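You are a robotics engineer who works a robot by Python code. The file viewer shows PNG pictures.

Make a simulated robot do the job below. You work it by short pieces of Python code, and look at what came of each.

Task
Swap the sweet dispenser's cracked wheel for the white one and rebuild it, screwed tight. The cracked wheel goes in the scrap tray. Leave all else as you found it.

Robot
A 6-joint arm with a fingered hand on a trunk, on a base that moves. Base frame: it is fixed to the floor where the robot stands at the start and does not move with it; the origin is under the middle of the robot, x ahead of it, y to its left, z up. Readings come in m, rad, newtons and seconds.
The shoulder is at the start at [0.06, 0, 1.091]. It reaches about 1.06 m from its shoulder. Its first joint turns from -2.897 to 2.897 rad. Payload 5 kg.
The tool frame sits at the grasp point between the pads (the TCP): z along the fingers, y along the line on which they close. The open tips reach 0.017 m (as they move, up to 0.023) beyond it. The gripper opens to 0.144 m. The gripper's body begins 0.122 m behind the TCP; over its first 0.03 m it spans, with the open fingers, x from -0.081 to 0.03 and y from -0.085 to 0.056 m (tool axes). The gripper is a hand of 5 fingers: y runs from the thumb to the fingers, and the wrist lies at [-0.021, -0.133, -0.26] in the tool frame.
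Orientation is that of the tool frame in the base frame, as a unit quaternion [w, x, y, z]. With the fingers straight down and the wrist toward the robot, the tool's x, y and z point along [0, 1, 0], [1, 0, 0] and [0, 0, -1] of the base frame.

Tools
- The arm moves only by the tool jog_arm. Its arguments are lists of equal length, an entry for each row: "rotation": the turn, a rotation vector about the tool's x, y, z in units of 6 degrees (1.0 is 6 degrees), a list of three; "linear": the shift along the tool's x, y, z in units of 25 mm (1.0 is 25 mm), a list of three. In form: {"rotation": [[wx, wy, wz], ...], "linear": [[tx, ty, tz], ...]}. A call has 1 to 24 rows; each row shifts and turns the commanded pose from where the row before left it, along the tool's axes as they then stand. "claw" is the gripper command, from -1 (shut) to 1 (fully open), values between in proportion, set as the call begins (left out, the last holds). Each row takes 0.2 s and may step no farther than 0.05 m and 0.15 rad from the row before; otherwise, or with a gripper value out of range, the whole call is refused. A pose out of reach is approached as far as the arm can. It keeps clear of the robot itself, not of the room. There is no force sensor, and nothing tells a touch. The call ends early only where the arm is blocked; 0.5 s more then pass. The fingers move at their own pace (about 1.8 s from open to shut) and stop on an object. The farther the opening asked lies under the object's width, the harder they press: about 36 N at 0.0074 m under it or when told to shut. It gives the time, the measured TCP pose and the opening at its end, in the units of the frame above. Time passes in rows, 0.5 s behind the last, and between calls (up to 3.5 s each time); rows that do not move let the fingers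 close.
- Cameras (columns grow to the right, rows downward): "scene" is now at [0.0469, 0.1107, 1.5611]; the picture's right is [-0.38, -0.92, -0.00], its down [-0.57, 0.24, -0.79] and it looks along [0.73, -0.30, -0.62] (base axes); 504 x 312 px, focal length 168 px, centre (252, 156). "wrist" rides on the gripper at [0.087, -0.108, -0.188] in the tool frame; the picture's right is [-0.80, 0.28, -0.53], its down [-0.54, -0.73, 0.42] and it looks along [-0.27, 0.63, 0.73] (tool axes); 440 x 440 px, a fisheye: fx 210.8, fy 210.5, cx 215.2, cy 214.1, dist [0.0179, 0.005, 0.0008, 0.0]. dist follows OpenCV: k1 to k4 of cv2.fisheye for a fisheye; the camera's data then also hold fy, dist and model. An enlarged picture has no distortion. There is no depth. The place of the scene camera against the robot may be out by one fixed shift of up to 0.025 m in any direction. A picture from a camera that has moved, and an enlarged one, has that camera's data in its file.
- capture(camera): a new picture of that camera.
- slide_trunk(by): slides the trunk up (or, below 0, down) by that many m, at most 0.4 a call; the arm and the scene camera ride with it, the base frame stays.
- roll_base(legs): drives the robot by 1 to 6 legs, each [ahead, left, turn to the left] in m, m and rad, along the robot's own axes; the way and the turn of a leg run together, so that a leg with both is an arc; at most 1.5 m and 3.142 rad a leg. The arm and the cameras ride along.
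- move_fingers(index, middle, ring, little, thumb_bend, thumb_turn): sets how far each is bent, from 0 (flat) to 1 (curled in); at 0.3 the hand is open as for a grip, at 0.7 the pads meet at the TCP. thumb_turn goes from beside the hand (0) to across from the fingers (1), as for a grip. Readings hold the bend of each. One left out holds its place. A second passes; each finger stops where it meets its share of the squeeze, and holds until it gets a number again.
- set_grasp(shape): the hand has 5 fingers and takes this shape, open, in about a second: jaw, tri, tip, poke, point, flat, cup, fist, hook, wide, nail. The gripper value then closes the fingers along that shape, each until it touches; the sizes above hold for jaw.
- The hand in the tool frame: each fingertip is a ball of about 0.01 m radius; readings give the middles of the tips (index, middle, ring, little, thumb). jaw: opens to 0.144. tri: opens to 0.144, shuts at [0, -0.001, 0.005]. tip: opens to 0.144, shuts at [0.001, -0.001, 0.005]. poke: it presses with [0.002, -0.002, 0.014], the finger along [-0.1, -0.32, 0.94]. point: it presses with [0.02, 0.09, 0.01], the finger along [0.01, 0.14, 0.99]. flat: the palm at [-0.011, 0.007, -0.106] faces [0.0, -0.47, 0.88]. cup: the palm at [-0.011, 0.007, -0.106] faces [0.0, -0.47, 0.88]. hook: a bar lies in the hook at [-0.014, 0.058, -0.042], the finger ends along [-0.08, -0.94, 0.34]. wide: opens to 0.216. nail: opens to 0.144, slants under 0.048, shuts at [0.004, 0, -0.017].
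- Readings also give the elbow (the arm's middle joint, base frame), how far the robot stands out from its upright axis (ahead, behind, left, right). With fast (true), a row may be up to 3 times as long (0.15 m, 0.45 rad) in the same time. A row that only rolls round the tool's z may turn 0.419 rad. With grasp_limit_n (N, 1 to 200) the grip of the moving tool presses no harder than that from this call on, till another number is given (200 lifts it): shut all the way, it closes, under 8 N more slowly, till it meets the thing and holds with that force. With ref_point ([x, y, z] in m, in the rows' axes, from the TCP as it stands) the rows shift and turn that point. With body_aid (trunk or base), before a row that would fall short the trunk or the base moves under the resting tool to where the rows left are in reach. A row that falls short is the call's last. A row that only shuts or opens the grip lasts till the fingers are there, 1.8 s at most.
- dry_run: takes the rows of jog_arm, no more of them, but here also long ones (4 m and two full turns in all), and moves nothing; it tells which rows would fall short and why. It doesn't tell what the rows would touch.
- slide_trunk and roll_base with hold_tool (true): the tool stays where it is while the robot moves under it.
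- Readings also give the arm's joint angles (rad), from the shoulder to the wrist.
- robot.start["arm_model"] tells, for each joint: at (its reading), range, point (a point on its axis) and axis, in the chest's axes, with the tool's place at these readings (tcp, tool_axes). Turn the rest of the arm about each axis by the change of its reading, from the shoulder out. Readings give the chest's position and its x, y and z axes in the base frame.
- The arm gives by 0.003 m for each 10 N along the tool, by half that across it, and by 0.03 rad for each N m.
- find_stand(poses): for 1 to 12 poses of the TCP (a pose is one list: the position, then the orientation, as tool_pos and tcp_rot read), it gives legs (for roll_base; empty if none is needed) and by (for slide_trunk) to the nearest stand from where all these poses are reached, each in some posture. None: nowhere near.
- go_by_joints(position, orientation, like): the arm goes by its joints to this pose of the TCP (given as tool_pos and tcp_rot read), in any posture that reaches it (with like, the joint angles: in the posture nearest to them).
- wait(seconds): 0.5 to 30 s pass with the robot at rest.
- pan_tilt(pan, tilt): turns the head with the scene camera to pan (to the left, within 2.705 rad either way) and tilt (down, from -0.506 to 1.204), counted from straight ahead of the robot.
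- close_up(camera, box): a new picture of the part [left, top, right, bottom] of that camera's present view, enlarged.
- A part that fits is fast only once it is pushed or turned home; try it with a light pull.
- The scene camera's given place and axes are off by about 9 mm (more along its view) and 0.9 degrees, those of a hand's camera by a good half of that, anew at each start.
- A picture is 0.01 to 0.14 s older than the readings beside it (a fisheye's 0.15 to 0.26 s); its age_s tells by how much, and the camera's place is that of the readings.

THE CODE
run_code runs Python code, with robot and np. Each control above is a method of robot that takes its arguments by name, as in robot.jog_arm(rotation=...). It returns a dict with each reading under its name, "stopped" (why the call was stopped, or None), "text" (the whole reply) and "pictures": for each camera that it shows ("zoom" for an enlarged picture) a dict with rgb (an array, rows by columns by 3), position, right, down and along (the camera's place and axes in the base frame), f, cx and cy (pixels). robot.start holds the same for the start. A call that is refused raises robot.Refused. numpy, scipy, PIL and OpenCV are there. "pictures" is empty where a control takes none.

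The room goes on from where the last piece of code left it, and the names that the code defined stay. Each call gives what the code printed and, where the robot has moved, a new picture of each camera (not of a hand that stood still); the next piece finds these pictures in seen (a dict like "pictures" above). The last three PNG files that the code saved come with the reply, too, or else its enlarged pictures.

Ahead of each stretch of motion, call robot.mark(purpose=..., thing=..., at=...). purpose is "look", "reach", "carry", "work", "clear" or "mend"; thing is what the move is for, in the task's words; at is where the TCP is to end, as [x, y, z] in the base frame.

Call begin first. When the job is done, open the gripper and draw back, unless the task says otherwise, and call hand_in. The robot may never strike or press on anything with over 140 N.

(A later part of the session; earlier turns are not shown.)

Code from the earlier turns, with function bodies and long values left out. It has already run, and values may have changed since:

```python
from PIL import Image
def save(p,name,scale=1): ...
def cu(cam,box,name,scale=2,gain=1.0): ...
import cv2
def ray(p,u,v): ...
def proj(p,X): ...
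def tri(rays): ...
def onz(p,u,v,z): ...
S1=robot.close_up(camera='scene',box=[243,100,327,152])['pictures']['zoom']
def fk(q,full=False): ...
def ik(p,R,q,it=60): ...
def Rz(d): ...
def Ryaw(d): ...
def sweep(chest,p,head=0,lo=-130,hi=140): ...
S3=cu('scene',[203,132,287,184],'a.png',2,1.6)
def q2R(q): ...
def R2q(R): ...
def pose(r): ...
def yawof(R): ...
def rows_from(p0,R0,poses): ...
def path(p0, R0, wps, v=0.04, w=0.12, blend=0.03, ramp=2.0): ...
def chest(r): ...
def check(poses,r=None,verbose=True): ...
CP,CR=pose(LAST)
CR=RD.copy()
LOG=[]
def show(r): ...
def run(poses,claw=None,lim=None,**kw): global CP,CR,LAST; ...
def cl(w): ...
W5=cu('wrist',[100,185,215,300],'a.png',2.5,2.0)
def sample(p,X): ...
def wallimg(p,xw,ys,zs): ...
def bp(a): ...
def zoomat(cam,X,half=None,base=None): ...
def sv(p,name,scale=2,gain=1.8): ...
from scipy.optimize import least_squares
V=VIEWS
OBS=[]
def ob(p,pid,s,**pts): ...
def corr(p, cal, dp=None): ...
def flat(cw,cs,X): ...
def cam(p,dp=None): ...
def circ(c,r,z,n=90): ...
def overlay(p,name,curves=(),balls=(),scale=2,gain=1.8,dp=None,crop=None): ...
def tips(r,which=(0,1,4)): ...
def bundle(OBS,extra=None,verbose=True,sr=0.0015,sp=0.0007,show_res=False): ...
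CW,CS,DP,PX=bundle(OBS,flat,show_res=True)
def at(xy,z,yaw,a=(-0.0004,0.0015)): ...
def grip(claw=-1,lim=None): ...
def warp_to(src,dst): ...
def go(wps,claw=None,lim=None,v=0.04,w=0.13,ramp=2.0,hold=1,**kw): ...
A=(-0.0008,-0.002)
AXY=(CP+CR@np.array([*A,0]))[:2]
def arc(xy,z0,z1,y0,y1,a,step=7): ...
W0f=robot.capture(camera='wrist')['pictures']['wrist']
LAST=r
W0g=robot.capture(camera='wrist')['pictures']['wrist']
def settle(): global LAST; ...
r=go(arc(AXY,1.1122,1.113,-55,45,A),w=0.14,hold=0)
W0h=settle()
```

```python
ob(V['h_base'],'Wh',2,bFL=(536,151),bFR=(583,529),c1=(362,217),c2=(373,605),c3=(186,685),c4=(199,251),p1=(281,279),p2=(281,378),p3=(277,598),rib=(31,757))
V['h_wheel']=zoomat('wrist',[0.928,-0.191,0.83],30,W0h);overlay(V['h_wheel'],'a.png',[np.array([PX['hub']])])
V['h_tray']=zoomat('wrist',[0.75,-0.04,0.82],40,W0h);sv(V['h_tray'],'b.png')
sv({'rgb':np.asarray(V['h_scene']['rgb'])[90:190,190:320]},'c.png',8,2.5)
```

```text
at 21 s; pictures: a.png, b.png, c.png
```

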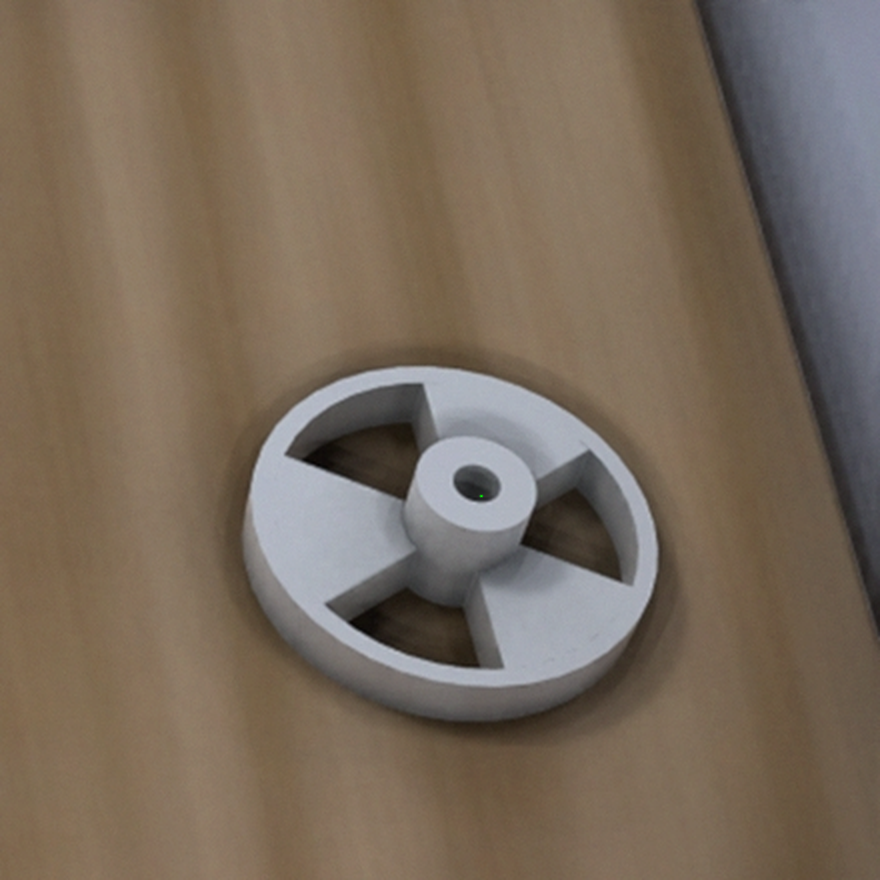

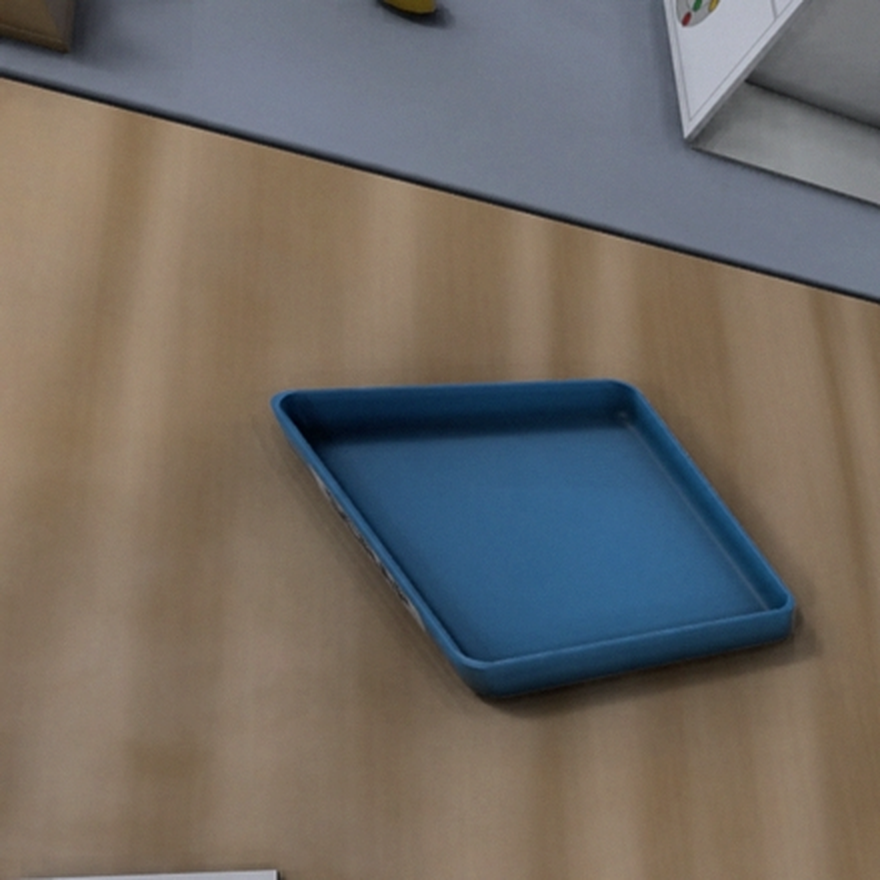

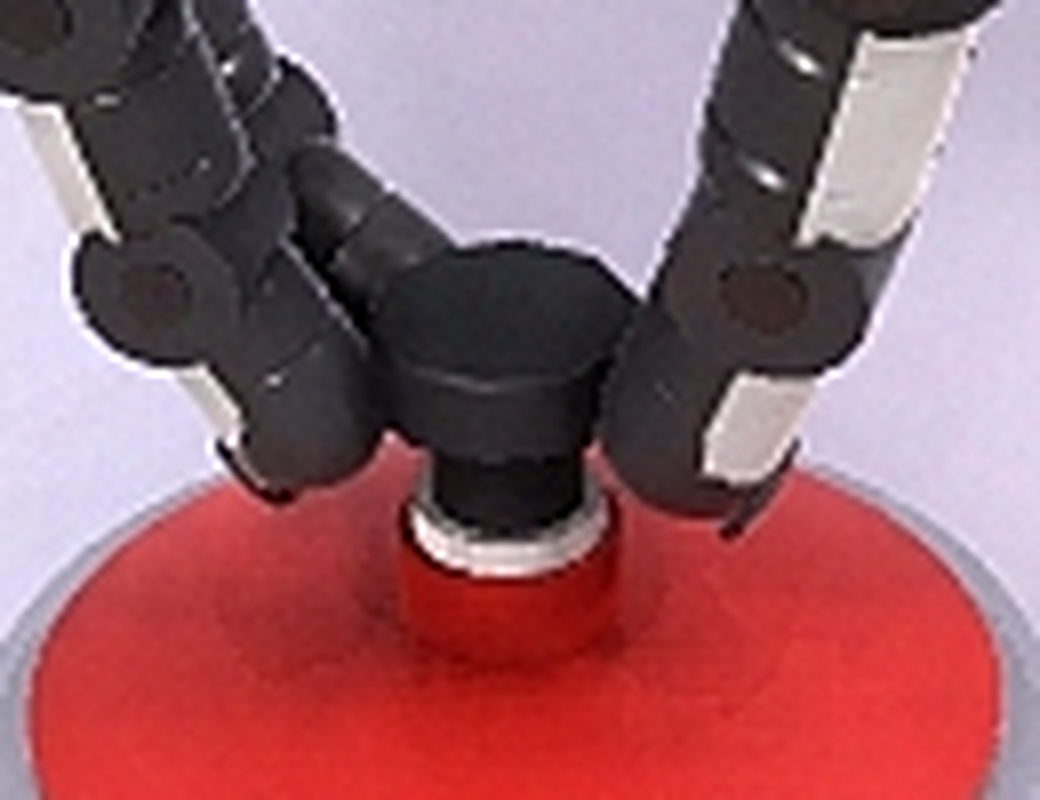

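```python
ob(V['h_wheel'],'Wh',2,hub=(477,483))
OBS[:]=[o for o in OBS if not(o[2]=='knob' and o[1] in('Wd','We','Wc'))]
KV={'Wd':(V['d_top'],2,[(409,318),(457,329),(491,366),(503,419),(486,471)]),
    'We':(V['e_open'],2,[(419,341),(487,356),(540,413),(557,487),(541,560)]),
    'Wc':(W5,2.5,[(866,181),(900,174),(936,187),(960,215),(967,253),(951,286)])}
TCAM=np.array([0.0867,-0.1078,-0.1870])
Ms=[np.array([p['meas'][1].T@p[k] for k in('right','down','along')]).T for p in V.values() if p['cam']=='wrist']
U,_,Vt=np.linalg.svd(np.mean(Ms,0));RCAM=U@Vt
print(np.mean([p['meas'][1].T@(p['position']-p['meas'][0]) for k,p in V.items() if p['cam']=='wrist' and k.endswith(('top','open','shut'))],0))
def toolview(p):
    q=dict(p);q['position']=TCAM;q['right'],q['down'],q['along']=RCAM.T;return q
TIP2=[(V['d_top'],[0.0118,0.0382,0.0055],603/2,136/2),(V['d_top'],[-0.0125,0.0382,0.0052],717/2,208/2),
      (V['e_open'],[0.0118,0.0355,0.0055],402/2,202/2),(V['e_open'],[-0.0125,0.0355,0.0052],551/2,293/2)]
LOOSE={'Wc':(0.003,0.003),'Wd':(0.002,0.008)}
def bundle(OBS,extra=None,nx=0,x0=(),verbose=True):
    names=sorted({o[2] for o in OBS});pids=sorted({o[1] for o in OBS})
    X0=np.array([tri([ray(o[0],o[3],o[4]) for o in OBS if o[2]==n])[0] for n in names])
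    n1=12+6*len(pids);n2=n1+3*len(names)
    def un(x): return x[:6],x[6:12],dict(zip(pids,x[12:n1].reshape(-1,6))),dict(zip(names,x[n1:n2].reshape(-1,3))),x[n2:]
    def f(x):
        cw,cs,dp,X,e=un(x);res=[];cache={}
        for p,pid,k,u,v in OBS:
            if id(p) not in cache: cache[id(p)]=corr(p,cw if pid[0]=='W' else cs,dp[pid])
            res+=list((proj(cache[id(p)],X[k])[0]-[u,v])/0.8)
        for p,Xt,u,v in TIP2:
            res+=list((proj(corr(toolview(p),cw),np.array(Xt))[0]-[u,v])/4.0)
        res+=list(cw[:3]/0.003)+list(cw[3:]/0.006)+list(cs[:3]/0.015)+list(cs[3:]/0.01)
        for pid in pids:
            sp,sr=LOOSE.get(pid,(0.0007,0.0015));res+=list(dp[pid][:3]/sp)+list(dp[pid][3:]/sr)
        if extra: res+=extra(cw,cs,dp,X,e)
        return np.array(res)
    s=least_squares(f,np.r_[np.zeros(n1),X0.ravel(),x0],x_scale=0.001)
    cw,cs,dp,X,e=un(s.x);sd=np.sqrt(np.diag(np.linalg.inv(s.jac.T@s.jac)));SX=un(sd)[3]
    if verbose:
        print('cw',cw,sd[:6]);print('cs',cs,sd[6:12]);print('rms px',np.sqrt(np.mean((s.fun[:2*len(OBS)]*0.8)**2)),'tips',s.fun[2*len(OBS):2*len(OBS)+2*len(TIP2)]*4,'extra',e)
        for n in names:print(n,X[n],SX[n])
        for k in pids:print(k,dp[k]*1000)
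        for o,ee in zip(OBS,s.fun[:2*len(OBS)].reshape(-1,2)*0.8):
            if np.abs(ee).max()>1.5: print(o[1],o[2],ee)
    return cw,cs,dp,X,e
def ex1(cw,cs,dp,X,e):
    res=flat(cw,cs,X)
    for i,(pid,(p,s,pts)) in enumerate(KV.items()):
        q=corr(p,cw,dp[pid]);a=e[1+i]-np.arange(len(pts))*np.pi/5
        P=X['knob']+e[0]*np.stack([np.cos(a),np.sin(a),0*a],1)
        res+=list(((proj(q,P)-np.array(pts)/s)/1.0).ravel())
    return res
a0=[]
for pid,(p,s,pts) in KV.items():
    d=onz(cam(p),pts[0][0]/s,pts[0][1]/s,1.1125)-PX['knob'];a0.append(np.arctan2(d[1],d[0]))
CW,CS,DP,PX,E=bundle(OBS,ex1,x0=[0.016]+a0)
```

```text
[ 0.087  -0.1078 -0.1867]
cw [ 0.0024 -0.0037 -0.0009  0.0052 -0.0041 -0.002 ] [0.0007 0.0007 0.0015 0.0015 0.0016 0.0018]
cs [ 0.0015  0.022   0.0049 -0.0023 -0.008  -0.0072] [0.0029 0.0026 0.0028 0.0026 0.0028 0.0028]
rms px 0.47645144493117464 tips [ 0.6674 -1.8955 -0.8819 -2.1995  0.115  -2.1922 -1.5252 -1.0245] extra [ 0.0154 -0.6558 -0.6687  1.2097]
bBL [ 0.9706 -0.3947  0.8142] [0.0008 0.0009 0.0016]
bBR [ 0.9663 -0.5598  0.8143] [0.0015 0.001  0.0017]
bFL [ 0.7971 -0.3865  0.8143] [0.0008 0.0008 0.0016]
bFR [ 0.7889 -0.5528  0.8144] [0.0008 0.0008 0.0017]
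c1 [ 0.7318 -0.3939  0.8113] [0.0009 0.0008 0.0018]
c2 [ 0.7203 -0.5419  0.8114] [0.0009 0.0008 0.0018]
c3 [ 0.6719 -0.5384  0.8114] [0.001  0.0008 0.0019]
c4 [ 0.6828 -0.3908  0.8114] [0.001  0.0009 0.0018]
cTL [ 0.6178 -0.2012  1.0639] [0.002  0.001  0.0019]
hub [ 0.9259 -0.1897  0.8336] [0.001  0.0011 0.0016]
knob [ 0.908  -0.4746  1.1175] [0.0007 0.0008 0.0013]
p1 [ 0.7057 -0.4115  0.8183] [0.0009 0.0008 0.0019]
p2 [ 0.7029 -0.4491  0.8184] [0.0009 0.0008 0.0019]
p3 [ 0.6973 -0.5235  0.8237] [0.0009 0.0008 0.002 ]
rib [ 0.6367 -0.5372  0.8072] [0.0011 0.0009 0.0021]
Sa [ 0.1921 -0.0904 -0.0901  0.1683 -0.2332 -0.3449]
Sb [-0.2127  0.0958  0.0457 -0.1643  0.2883  0.5866]
Wa [-0.0772  0.0747 -0.0549  0.2106  1.4687  0.1825]
Wb [ 0.1075  0.0536  0.3092  1.7914 -1.3137 -0.431 ]
Wc [-0.0008 -0.5812 -3.1443 -1.5549 -2.3174  0.9937]
Wd [-5.2557 -0.0234  1.615   2.8935 -1.8345 15.7173]
We [ 0.4236 -0.2307  0.6831 -0.796   1.1536 -0.2909]
Wg [-0.1288  0.5529 -0.5019  1.2646 -0.1089 -0.5641]
Wh [ 0.3393 -0.4214 -0.4177 -1.238  -0.7597  0.1253]
Wa bBR [-0.602   1.5037]
Wb bBR [ 0.6353 -1.7332]
Wb bFR [-2.3921  0.8418]
Wc bFR [1.7398 0.0457]
at 21 s; pictures: none, as the robot has not moved
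```

```python
AXY=np.array([0.908,-0.4744])
def rect(p,c,z0,z1,half,res=0.0002,dp=None):
    # picture of the upright plane through c that faces the camera
    q=cam(p,dp);d=np.array(c[:2])-q['position'][:2];d/=np.linalg.norm(d);e=np.array([d[1],-d[0]])
    s,z=np.meshgrid(np.arange(-half,half,res),np.arange(z1,z0,-res))
    X=np.stack([c[0]+s.ravel()*e[0],c[1]+s.ravel()*e[1],z.ravel()],1)
    uv=proj(q,X).astype(np.float32)-.5
    return cv2.remap(np.asarray(p['rgb']),uv[:,0].reshape(s.shape),uv[:,1].reshape(s.shape),cv2.INTER_CUBIC)
def sheet(ims,name,z0,z1,res=0.0002,gain=2.2,step=0.005):
    out=[]
    for im in ims:
        im=np.clip(im.astype(float)*gain,0,255).astype(np.uint8).copy()
        for z in np.arange(np.ceil(z0/step)*step,z1,step):
            y=int((z1-z)/res);big=abs(z/0.01-round(z/0.01))<1e-6
            cv2.line(im,(0,y),(14 if big else 7,y),(255,255,0),1);cv2.line(im,(im.shape[1]//2-2,y),(im.shape[1]//2+2,y),(0,255,0),1)
            if big:cv2.putText(im,'%.2f'%z,(15,y+4),0,0.4,(255,255,0),1)
        out.append(im)
    Image.fromarray(np.hstack(out)).save(name)
sheet([rect(S1,AXY,1.05,1.135,0.03,0.00012,DP['Sa']),rect(S3,AXY,1.05,1.135,0.03,0.00012,DP['Sb']),rect(V['h_scene'],AXY,1.05,1.135,0.03,0.00012)],'a.png',1.05,1.135,0.00012)
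sheet([rect(S1,AXY,0.88,1.135,0.075,0.00025,DP['Sa']),rect(S3,AXY,0.88,1.135,0.075,0.00025,DP['Sb'])],'b.png',0.88,1.135,0.00025)
```

```text
at 21 s; pictures: a.png, b.png
```

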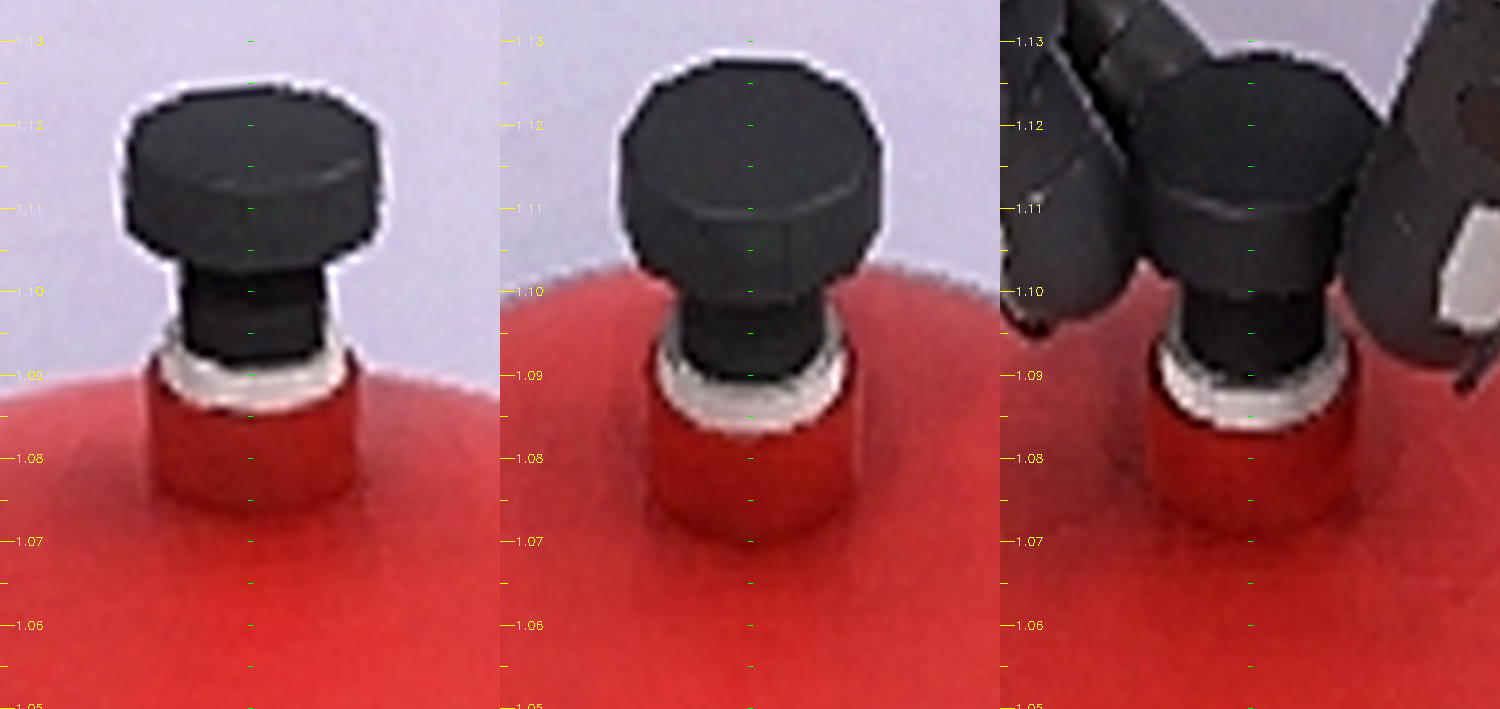

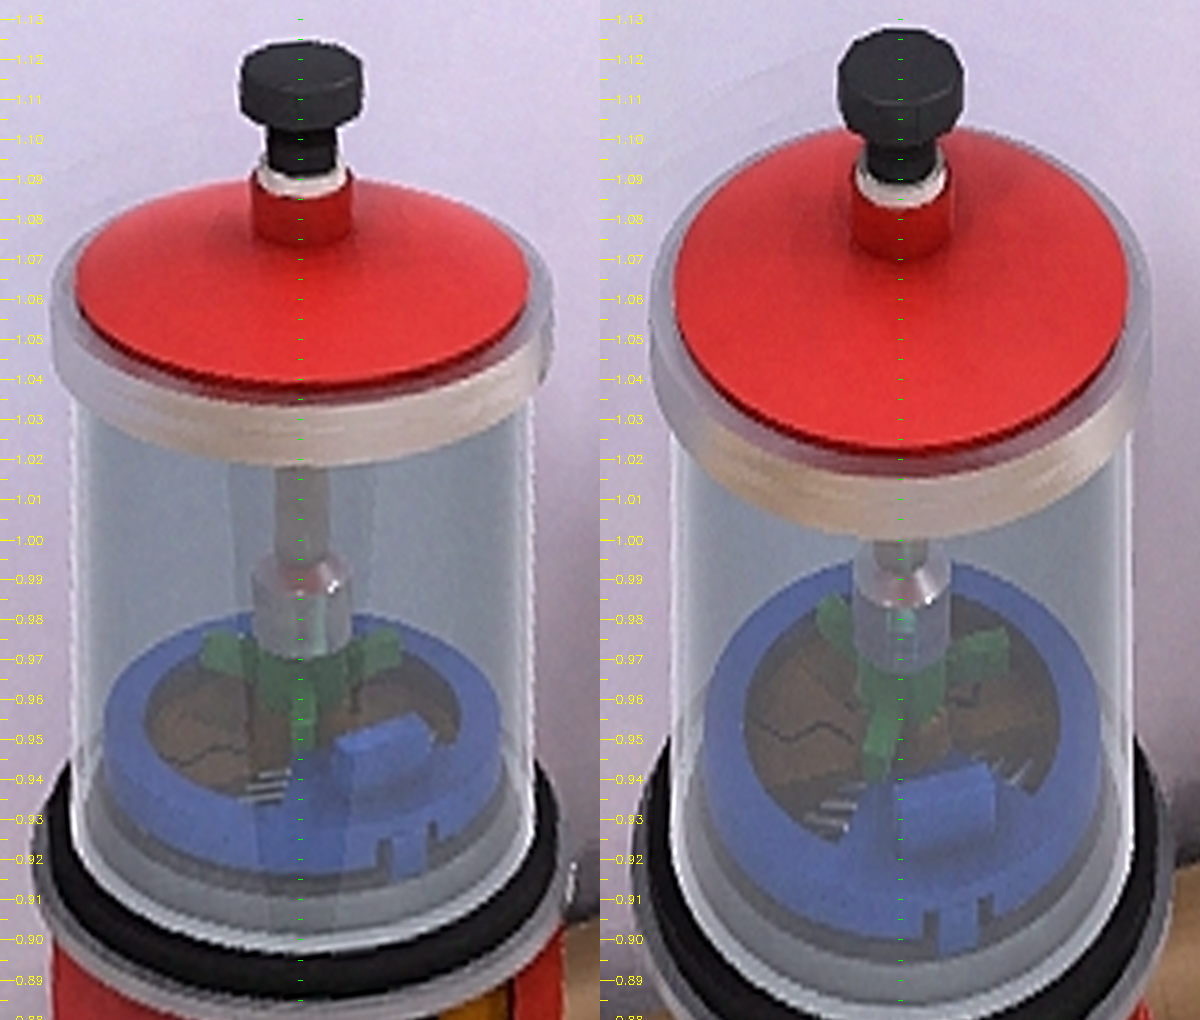

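```python
A0=(-0.0004,0.0)
def scene_rect(z0=1.05,z1=1.14,half=0.03,res=0.00012,c=None):
    c=AXY if c is None else c
    p=zoomat('scene',[c[0],c[1]-0.006,(z0+z1)/2+0.02]);return p,rect(p,c,z0,z1,half,res)
def stroke(z_from,z_grip,dz,y_open_from,y0,y1,w_open=0.046,lim=25,a=A0):
    grip(cl(w_open))
    go(arc(AXY,z_from,z_grip,y_open_from,y0,a),w=0.145,hold=0)
    r=grip(-1,lim);print('  tips',[r['fingertips'][i] for i in(0,1,4)])
    r=go(arc(AXY,z_grip,z_grip+dz,y0,y1,a),w=0.145,hold=0);print('  tips',[r['fingertips'][i] for i in(0,1,4)])
    return r
RS=[rect(V['h_scene'],AXY,1.05,1.14,0.03,0.00012)]
r=stroke(1.113,1.118,0.0018,45,-75,45)
W=settle();V['i_top']=zoomat('wrist',[*AXY,1.11],45,W);sv(V['i_top'],'b.png',2,2.5)
p,im=scene_rect();RS.append(im);sheet(RS,'a.png',1.05,1.14,0.00012)
```

```text
t 23.3 pos [ 0.9102 -0.4727  1.1156] yaw 44.7 tilt 0.00 w 0.0466 err mm [ 1.3 -0.5  2.6] rot err deg [ 0.    0.   -0.28] stopped None
rows 16 max dq 0.29 err 0.0000 min|j6| 0.70 end q [ 0.0132  0.6254  0.      1.1499 -1.0835  1.4715  1.0501]
t 27.6 pos [ 0.9091 -0.4759  1.1194] yaw -74.8 tilt 0.00 w 0.0466 err mm [ 0.7 -1.6  1.4] rot err deg [0.   0.   0.17] stopped None
t 29.1 pos [ 0.9096 -0.4763  1.1194] yaw -74.9 tilt 0.00 w 0.0212 err mm [ 1.2 -2.   1.4] rot err deg [0.   0.   0.06] stopped None
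  tips [[0.013, 0.0155, 0.0062], [-0.0136, 0.0179, 0.0052], [-0.0003, -0.0278, 0.0036]]
rows 16 max dq 0.29 err 0.0000 min|j6| 0.71 end q [ 0.3696  0.6992  0.      1.0273  0.2291  1.4182 -1.7341]
t 32.8 pos [ 0.9068 -0.4722  1.12  ] yaw 45.1 tilt 0.16 w 0.0199 err mm [-0.9  1.9  0.2] rot err deg [ 0.06 -0.15  0.08] stopped None
  tips [[0.0133, 0.0176, 0.0056], [-0.0136, 0.0179, 0.0052], [0.0007, -0.0239, 0.0047]]
at 33 s; pictures: scene, wrist, b.png, a.png
```

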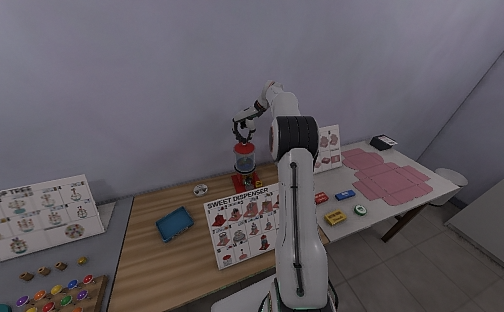

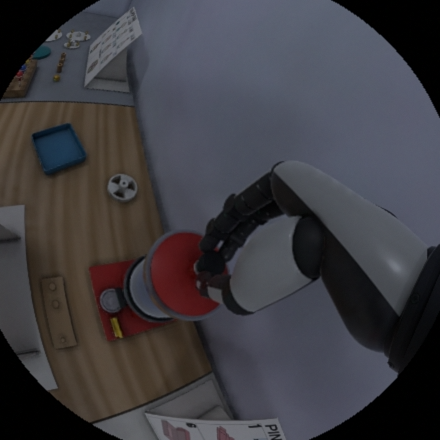

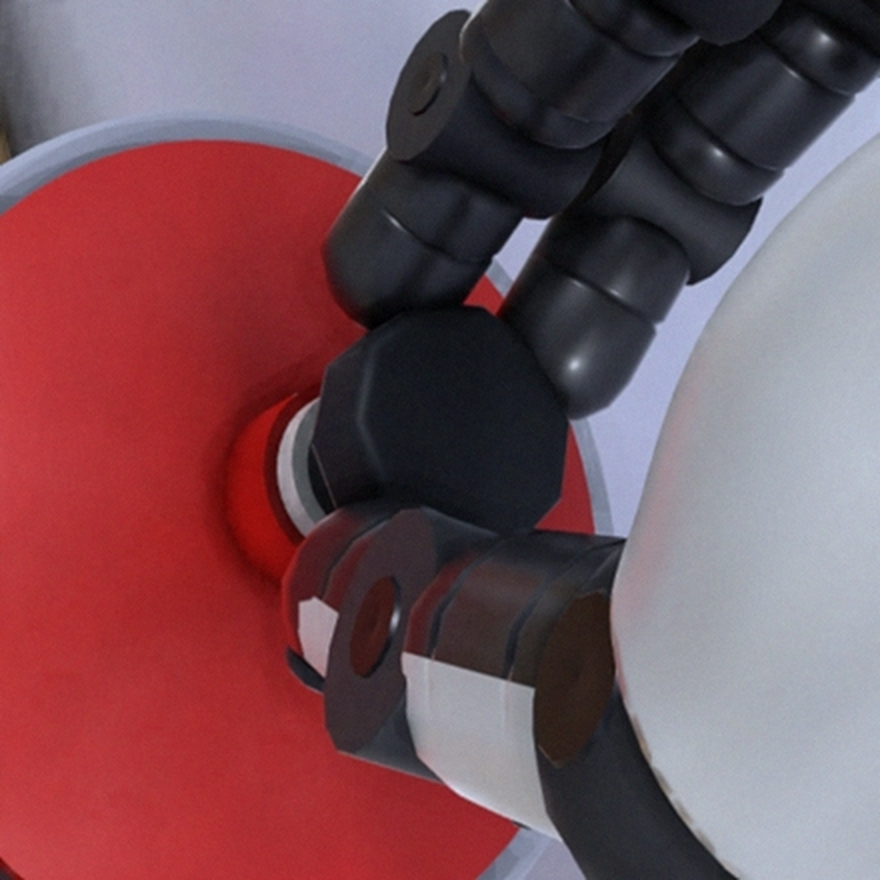

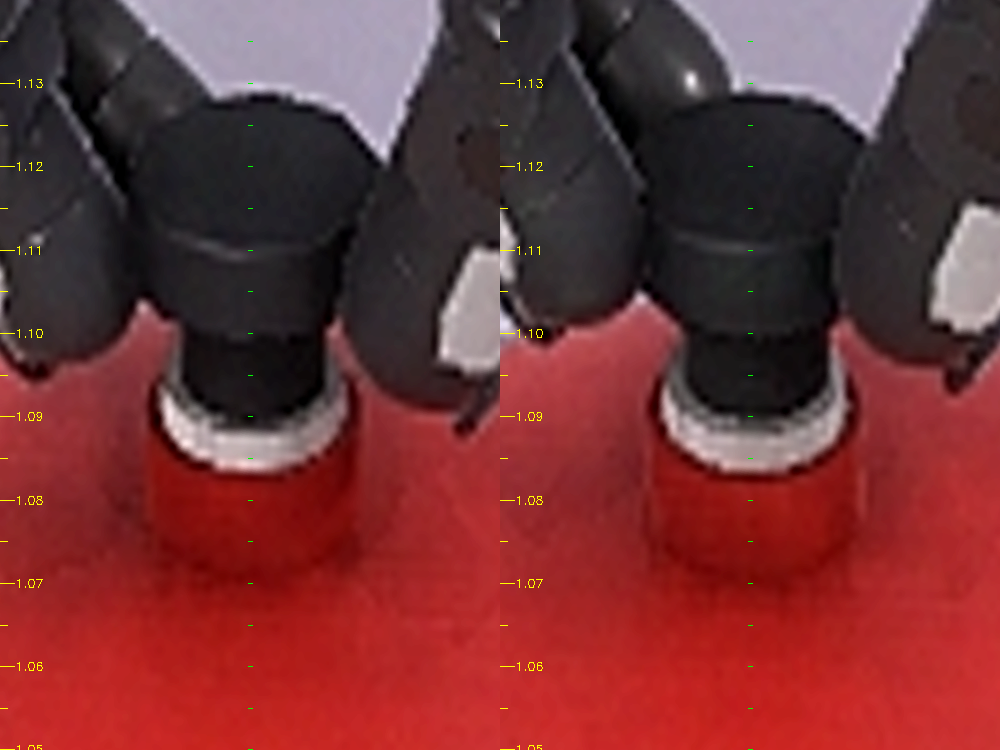

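```python
def cmdpose(n=8):
    ft=np.array(LAST['fingertips']);acc=[]
    rng=np.random.default_rng(0)
    for i in range(n):
        d=np.full(3,(i+.5)/n*0.001)
        o=robot.dry_run(rotation=[[0,0,0]],linear=[(CR.T@d/0.025).tolist()])
        F=np.array(o['fingertips at the last pose, as now bent (base frame)'])-d
        acc.append(F)
    F=np.mean(acc,0)
    return F,(F-(CP+ft@CR.T))*1000
F,d=cmdpose();print(d);print('meas-cmd',(pose(LAST)[0]-CP)*1000)
for x in LOG: print(np.round((np.array(x[2])-x[0])*1000,1),round(yawof(x[1])))
print(LAST['text'])
```

```text
[[-0.0077 -0.7324  0.8   ]
 [-0.116   0.4516  1.4   ]
 [ 0.576  -0.      1.4   ]
 [-0.3248  0.2885  0.9   ]
 [-0.0723  0.022   1.9   ]]
meas-cmd [-0.8172  1.9172  0.2   ]
[-1.5  3.4  1.7] 0
[-0.1 -0.4  0.1] -75
[0.2 0.9 0. ] -75
[0.5 0.7 0.2] -75
[-0.2  0.   0.9] -55
[-0.2  0.5  0.6] 45
[ 1.3 -0.5  2.6] 45
[ 0.7 -1.6  1.4] -75
[ 1.2 -2.   1.4] -75
[-0.9  1.9  0.2] 45
t: 33.3
tool_pos: [0.9069, -0.4722, 1.12]
tcp_rot: [0.0, 0.382, 0.924, 0.002]
width: 0.0199
shape: tri
bend: [0.66, 0.66, 1.0, 1.0, 0.62, 1.0]
fingertips: [[0.0133, 0.0176, 0.0056], [-0.0136, 0.0179, 0.0052], [-0.0348, -0.0064, -0.0928], [-0.0527, -0.008, -0.1003], [0.0007, -0.0239, 0.0047]]
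joint angles: [0.367, 0.698, 0.0, 1.03, 0.236, 1.415, -1.733]
elbow: [0.439, -0.4371, 1.4048]
trunk travel left (down, up): [-0.57, 0.02]
robot x, y, heading: [0.1404, -0.3437, -0.002]
stands out: [0.852, 0.319, 0.319, 0.319]
chest position: [0.1446, -0.3414, 1.1603]
chest axes: [[1.0, -0.0016, -0.0019], [0.0016, 1.0, -0.0003], [0.0019, 0.0003, 1.0]]
head pan, tilt: [-0.391, 0.665]
at 33 s; pictures: scene, wrist
```

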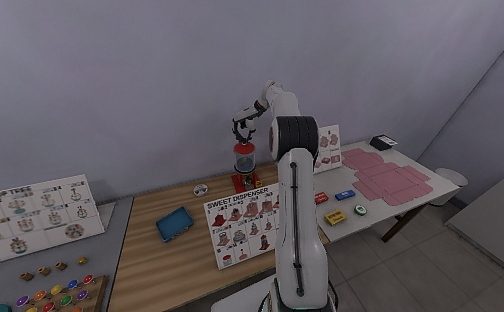

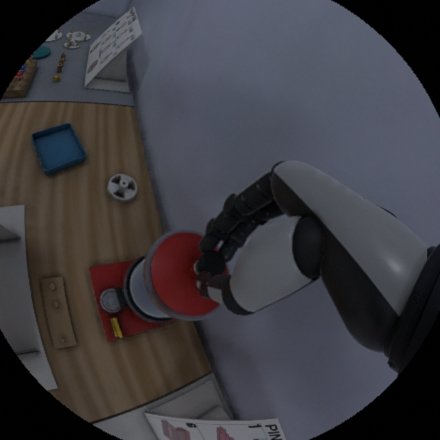

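```python
def knob_gap(im,z1=1.14,res=0.00012):
    w=im.shape[1]//2
    g=im[:,w-15:w+40].astype(float).mean(1);z=z1-np.arange(len(g))*res
    G=g[:,1]
    i0=np.argmax((z<1.0865));iw=i0-25+np.argmax(G[i0-25:i0+15])
    pk=G[iw]
    j=iw
    while G[j]>pk/2:j+=1
    zw=z[j]
    dark=np.median(G[(z<1.099)&(z>1.096)])
    j=iw
    while G[j]>dark+6:j-=1
    zs=z[j]
    bg=G[:20].mean();j=0
    while G[j]>(bg+dark)/2:j+=1
    return round((zs-zw)*1000,2),round((z[j]-zw)*1000,2)
print([knob_gap(i) for i in RS],knob_gap(rect(S3,AXY,1.05,1.14,0.03,0.00012,DP['Sb'])))
ZK=1.1180
def kstroke():
    global ZK
    ZK+=0.0004
    r=stroke(CP[2],ZK-0.0008,0.0020,45,-75,45)
    p,im=scene_rect();RS.append(im);g=knob_gap(im);print('GAP',g);return g
g=kstroke()
sheet(RS[-3:],'a.png',1.05,1.14,0.00012)
```

```text
[(np.float64(6.36), np.float64(45.24)), (np.float64(6.84), np.float64(45.24))] (np.float64(6.48), np.float64(44.76))
t 35.5 pos [ 0.908  -0.4745  1.1217] yaw 45.0 tilt 0.11 w 0.0463 err mm [ 0.3 -0.4  1.9] rot err deg [ 0.11 -0.04 -0.03] stopped None
rows 16 max dq 0.29 err 0.0000 min|j6| 0.71 end q [ 0.0132  0.6255  0.      1.1506 -1.0834  1.4706  1.051 ]
t 39.6 pos [ 0.9092 -0.4728  1.1196] yaw -75.2 tilt 0.11 w 0.0463 err mm [0.8 1.5 2. ] rot err deg [ 0.01 -0.11 -0.18] stopped None
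t 41.1 pos [ 0.9094 -0.4726  1.1192] yaw -75.1 tilt 0.11 w 0.0226 err mm [1.  1.7 1.6] rot err deg [ 0.01 -0.11 -0.07] stopped None
  tips [[0.0117, 0.0178, 0.0058], [-0.0127, 0.0195, 0.0048], [-0.0001, -0.0252, 0.0037]]
rows 16 max dq 0.29 err 0.0000 min|j6| 0.71 end q [ 0.3698  0.6995  0.      1.0274  0.2294  1.4179 -1.7344]
t 44.7 pos [ 0.9072 -0.4719  1.1213] yaw 45.0 tilt 0.16 w 0.0205 err mm [-0.5  2.2  1.7] rot err deg [ 0.06 -0.15 -0.03] stopped None
  tips [[0.0126, 0.0174, 0.0059], [-0.0127, 0.0195, 0.0048], [0.0004, -0.0224, 0.0042]]
GAP (np.float64(7.08), np.float64(45.36))
at 45 s; pictures: scene, wrist, a.png
```

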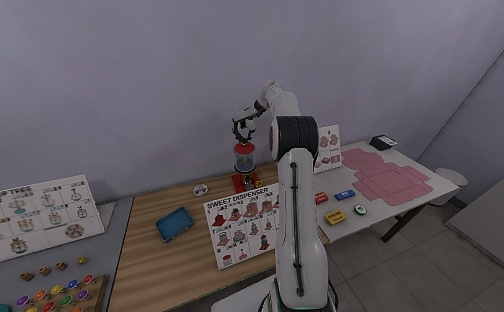

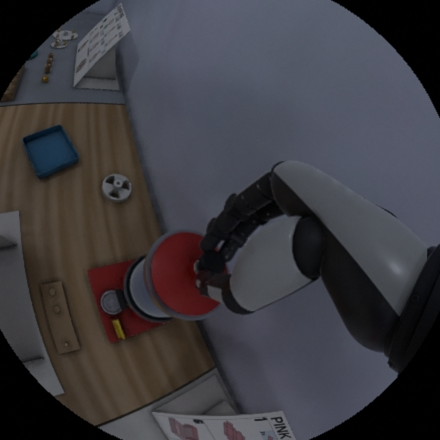

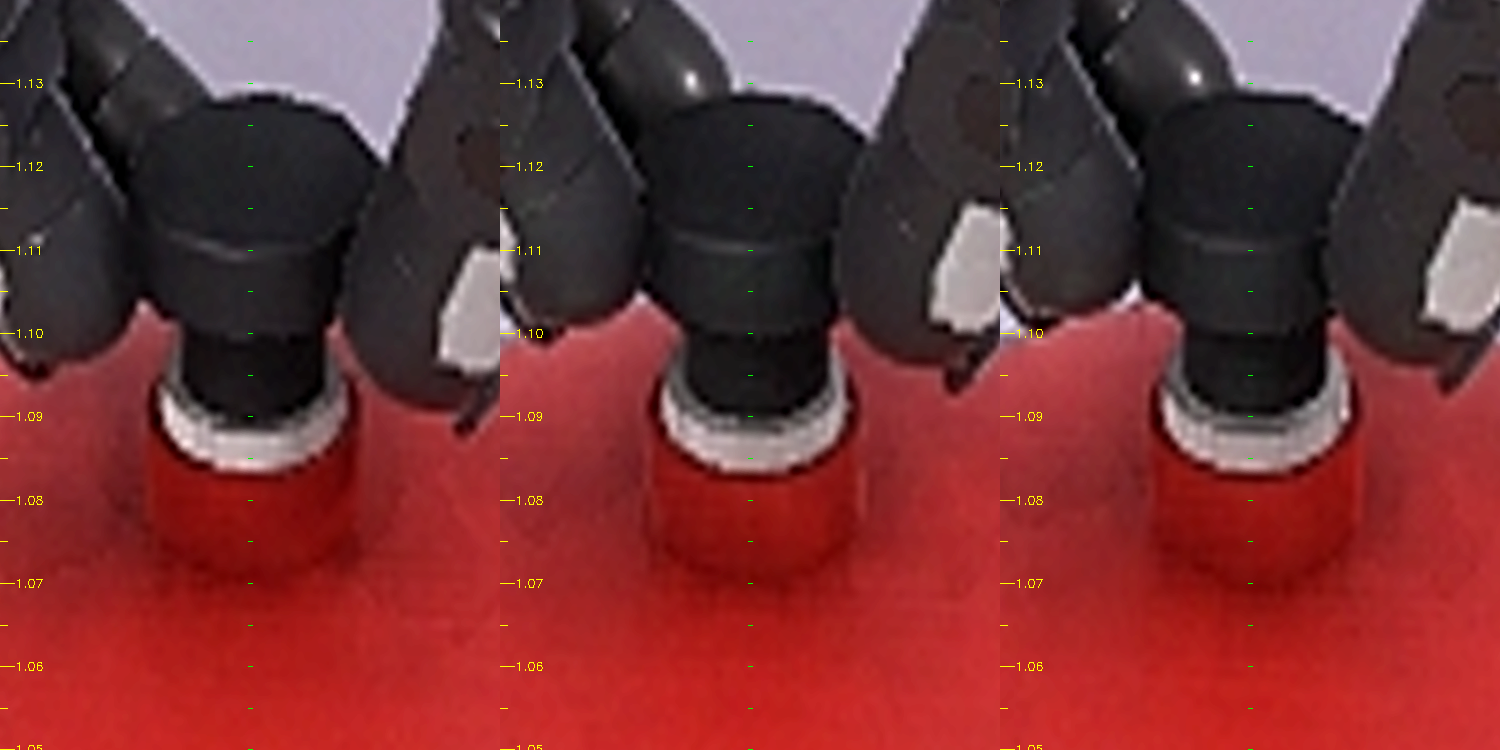

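```python
p=zoomat('scene',[0.908,-0.48,1.06]);V['j_scene']=p
sheet([rect(S3,AXY,0.935,1.02,0.03,0.00012,DP['Sb']),rect(V['h_scene'],AXY,0.935,1.02,0.03,0.00012),rect(p,AXY,0.935,1.02,0.03,0.00012)],'a.png',0.935,1.02,0.00012,gain=2.8)
V['j_top']=zoomat('wrist',[*AXY,1.11],36);sv(V['j_top'],'b.png',2,2.5)
```

```text
at 45 s; pictures: a.png, b.png
```

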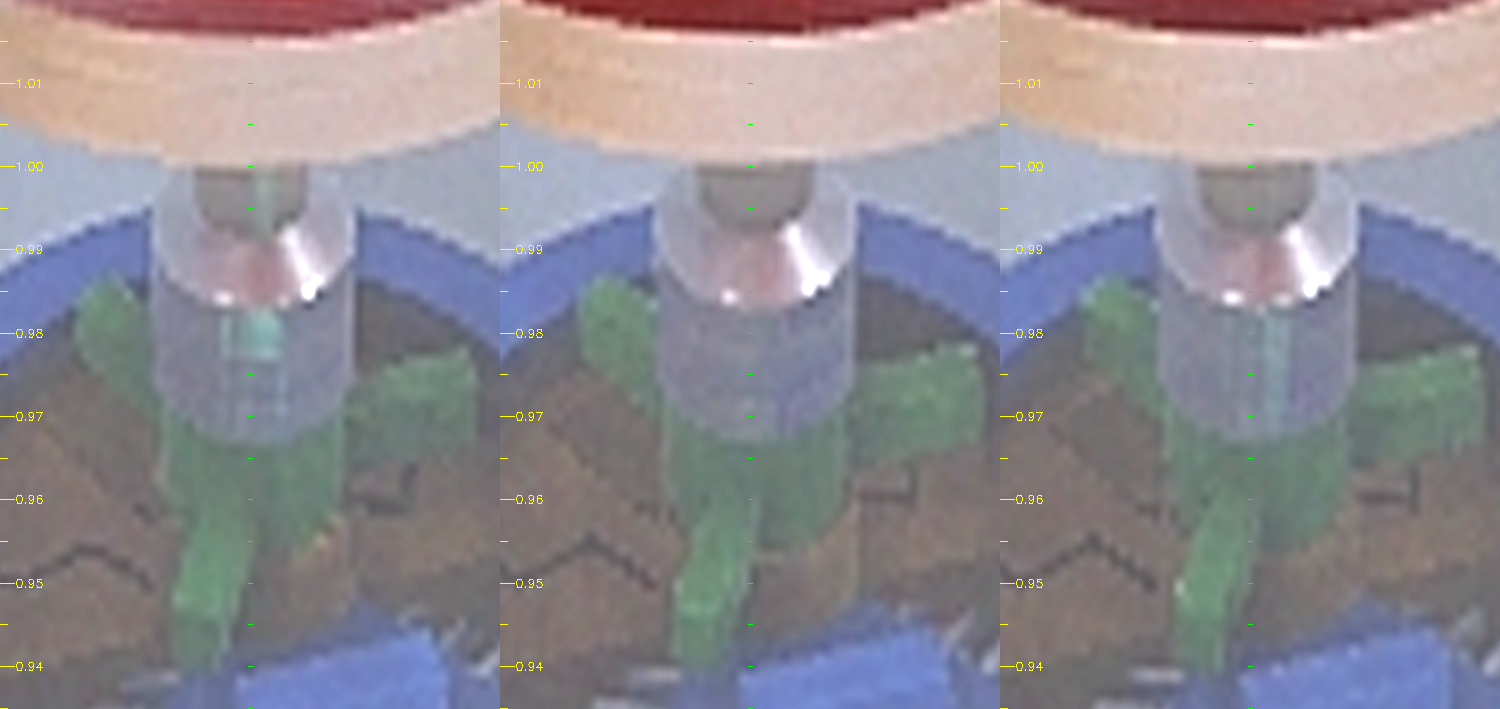

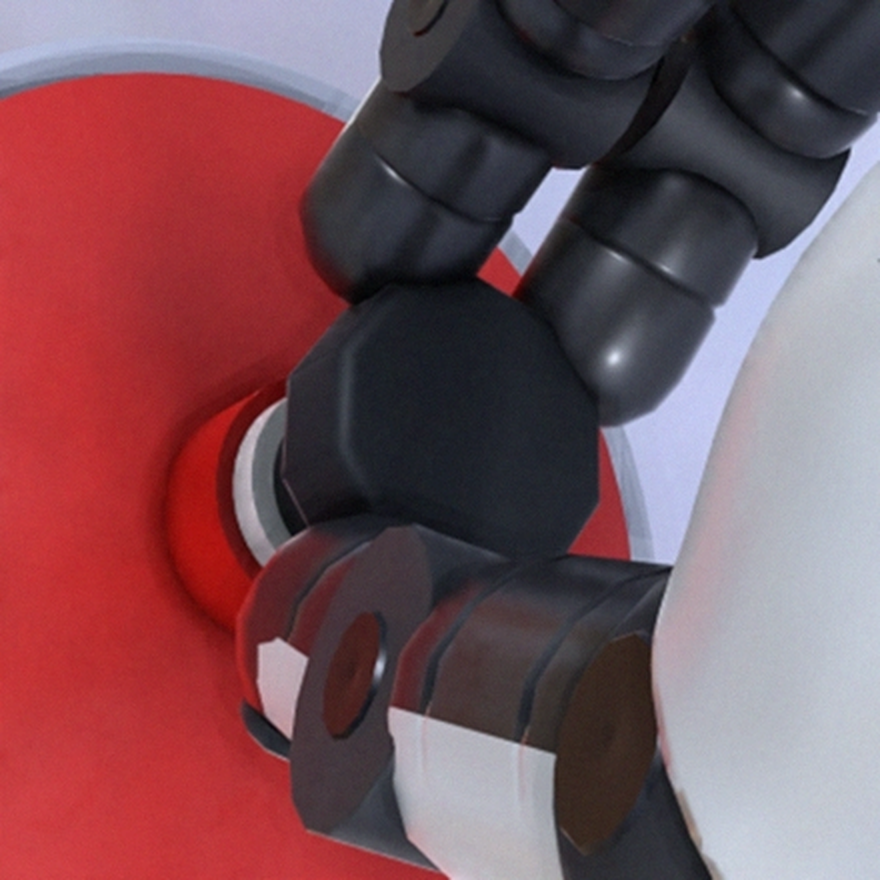

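```python
ZK=1.1178
gp=g
for i in range(3):
    ZK-=0.0001
    g=kstroke()
    if g[0]-gp[0]>0.9 or g[1]-gp[1]>1.1: print('free?');break
    gp=g
sheet(RS[-3:],'a.png',1.05,1.14,0.00012)
```

```text
t 46.7 pos [ 0.909  -0.4736  1.1206] yaw 44.8 tilt 0.11 w 0.0465 err mm [1.3 0.5 1. ] rot err deg [-0.04 -0.11 -0.18] stopped None
rows 16 max dq 0.29 err 0.0000 min|j6| 0.71 end q [ 0.0127  0.6289  0.      1.147  -1.0836  1.4712  1.051 ]
t 50.3 pos [ 0.909  -0.4737  1.1176] yaw -75.2 tilt 0.11 w 0.0465 err mm [0.6 0.6 0.3] rot err deg [-0.11 -0.01 -0.18] stopped None
t 51.6 pos [ 0.9087 -0.4742  1.1179] yaw -74.9 tilt 0.00 w 0.0244 err mm [0.3 0.1 0.6] rot err deg [0.   0.   0.06] stopped None
  tips [[0.013, 0.0188, 0.0061], [-0.0117, 0.022, 0.0068], [0.0006, -0.027, 0.0031]]
rows 16 max dq 0.29 err 0.0000 min|j6| 0.71 end q [ 0.3689  0.7013  0.      1.024   0.2283  1.419  -1.7332]
t 55.2 pos [ 0.9072 -0.4731  1.1191] yaw 44.8 tilt 0.36 w 0.0218 err mm [-0.5  1.  -0.2] rot err deg [-0.27  0.24 -0.18] stopped None
  tips [[0.0116, 0.0183, 0.0053], [-0.0129, 0.0198, 0.0052], [0.0002, -0.0225, 0.0045]]
GAP (np.float64(7.32), np.float64(46.08))
t 56.9 pos [ 0.9068 -0.4739  1.1203] yaw 44.8 tilt 0.32 w 0.0456 err mm [-0.9  0.2  1. ] rot err deg [-0.12  0.3  -0.18] stopped None
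rows 16 max dq 0.29 err 0.0000 min|j6| 0.71 end q [ 0.0127  0.627   0.      1.147  -1.0839  1.4731  1.0491]
t 61.0 pos [ 0.909  -0.4727  1.117 ] yaw -75.2 tilt 0.11 w 0.0456 err mm [ 0.6  1.6 -0.6] rot err deg [ 0.11  0.01 -0.18] stopped None
t 62.5 pos [ 0.9079 -0.4737  1.118 ] yaw -75.2 tilt 0.11 w 0.0228 err mm [-0.5  0.6  0.4] rot err deg [ 0.11  0.01 -0.18] stopped None
  tips [[0.0115, 0.0185, 0.0049], [-0.0116, 0.0202, 0.0061], [0.0001, -0.0253, 0.0045]]
rows 16 max dq 0.29 err 0.0000 min|j6| 0.71 end q [ 0.3687  0.696   0.      1.0323  0.2302  1.4157 -1.7337]
t 66.1 pos [ 0.9073 -0.4722  1.1196] yaw 45.1 tilt 0.36 w 0.0213 err mm [-0.4  1.9  0. ] rot err deg [-0.03 -0.36  0.08] stopped None
  tips [[0.0128, 0.0182, 0.0048], [-0.0117, 0.0192, 0.0051], [0.0012, -0.0249, 0.0043]]
GAP (np.float64(7.8), np.float64(46.2))
t 68.2 pos [ 0.9082 -0.4723  1.1191] yaw 45.0 tilt 0.16 w 0.0474 err mm [ 0.5  1.8 -0.5] rot err deg [ 0.06 -0.15 -0.03] stopped None
rows 16 max dq 0.29 err 0.0000 min|j6| 0.71 end q [ 0.0119  0.6232  0.      1.1529 -1.0838  1.4716  1.0516]
t 72.4 pos [ 0.9081 -0.4742  1.1167] yaw -75.1 tilt 0.23 w 0.0474 err mm [-0.3  0.1 -1.2] rot err deg [ 0.03 -0.23 -0.05] stopped None
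t 73.9 pos [ 0.9092 -0.4749  1.1191] yaw -75.1 tilt 0.23 w 0.0238 err mm [ 0.8 -0.6  1.2] rot err deg [ 0.03 -0.23 -0.05] stopped None
  tips [[0.012, 0.0171, 0.0055], [-0.0118, 0.019, 0.0063], [-0.0004, -0.028, 0.004]]
rows 16 max dq 0.29 err 0.0000 min|j6| 0.71 end q [ 0.3681  0.696   0.      1.0316  0.2297  1.4161 -1.733 ]
t 77.6 pos [ 0.9085 -0.4711  1.1189] yaw 44.8 tilt 0.11 w 0.0189 err mm [ 0.8  3.  -1. ] rot err deg [ 0.11 -0.04 -0.18] stopped None
  tips [[0.0123, 0.0171, 0.0066], [-0.0128, 0.0174, 0.0046], [0.0, -0.025, 0.004]]
GAP (np.float64(8.04), np.float64(46.44))
at 78 s; pictures: scene, wrist, a.png
```

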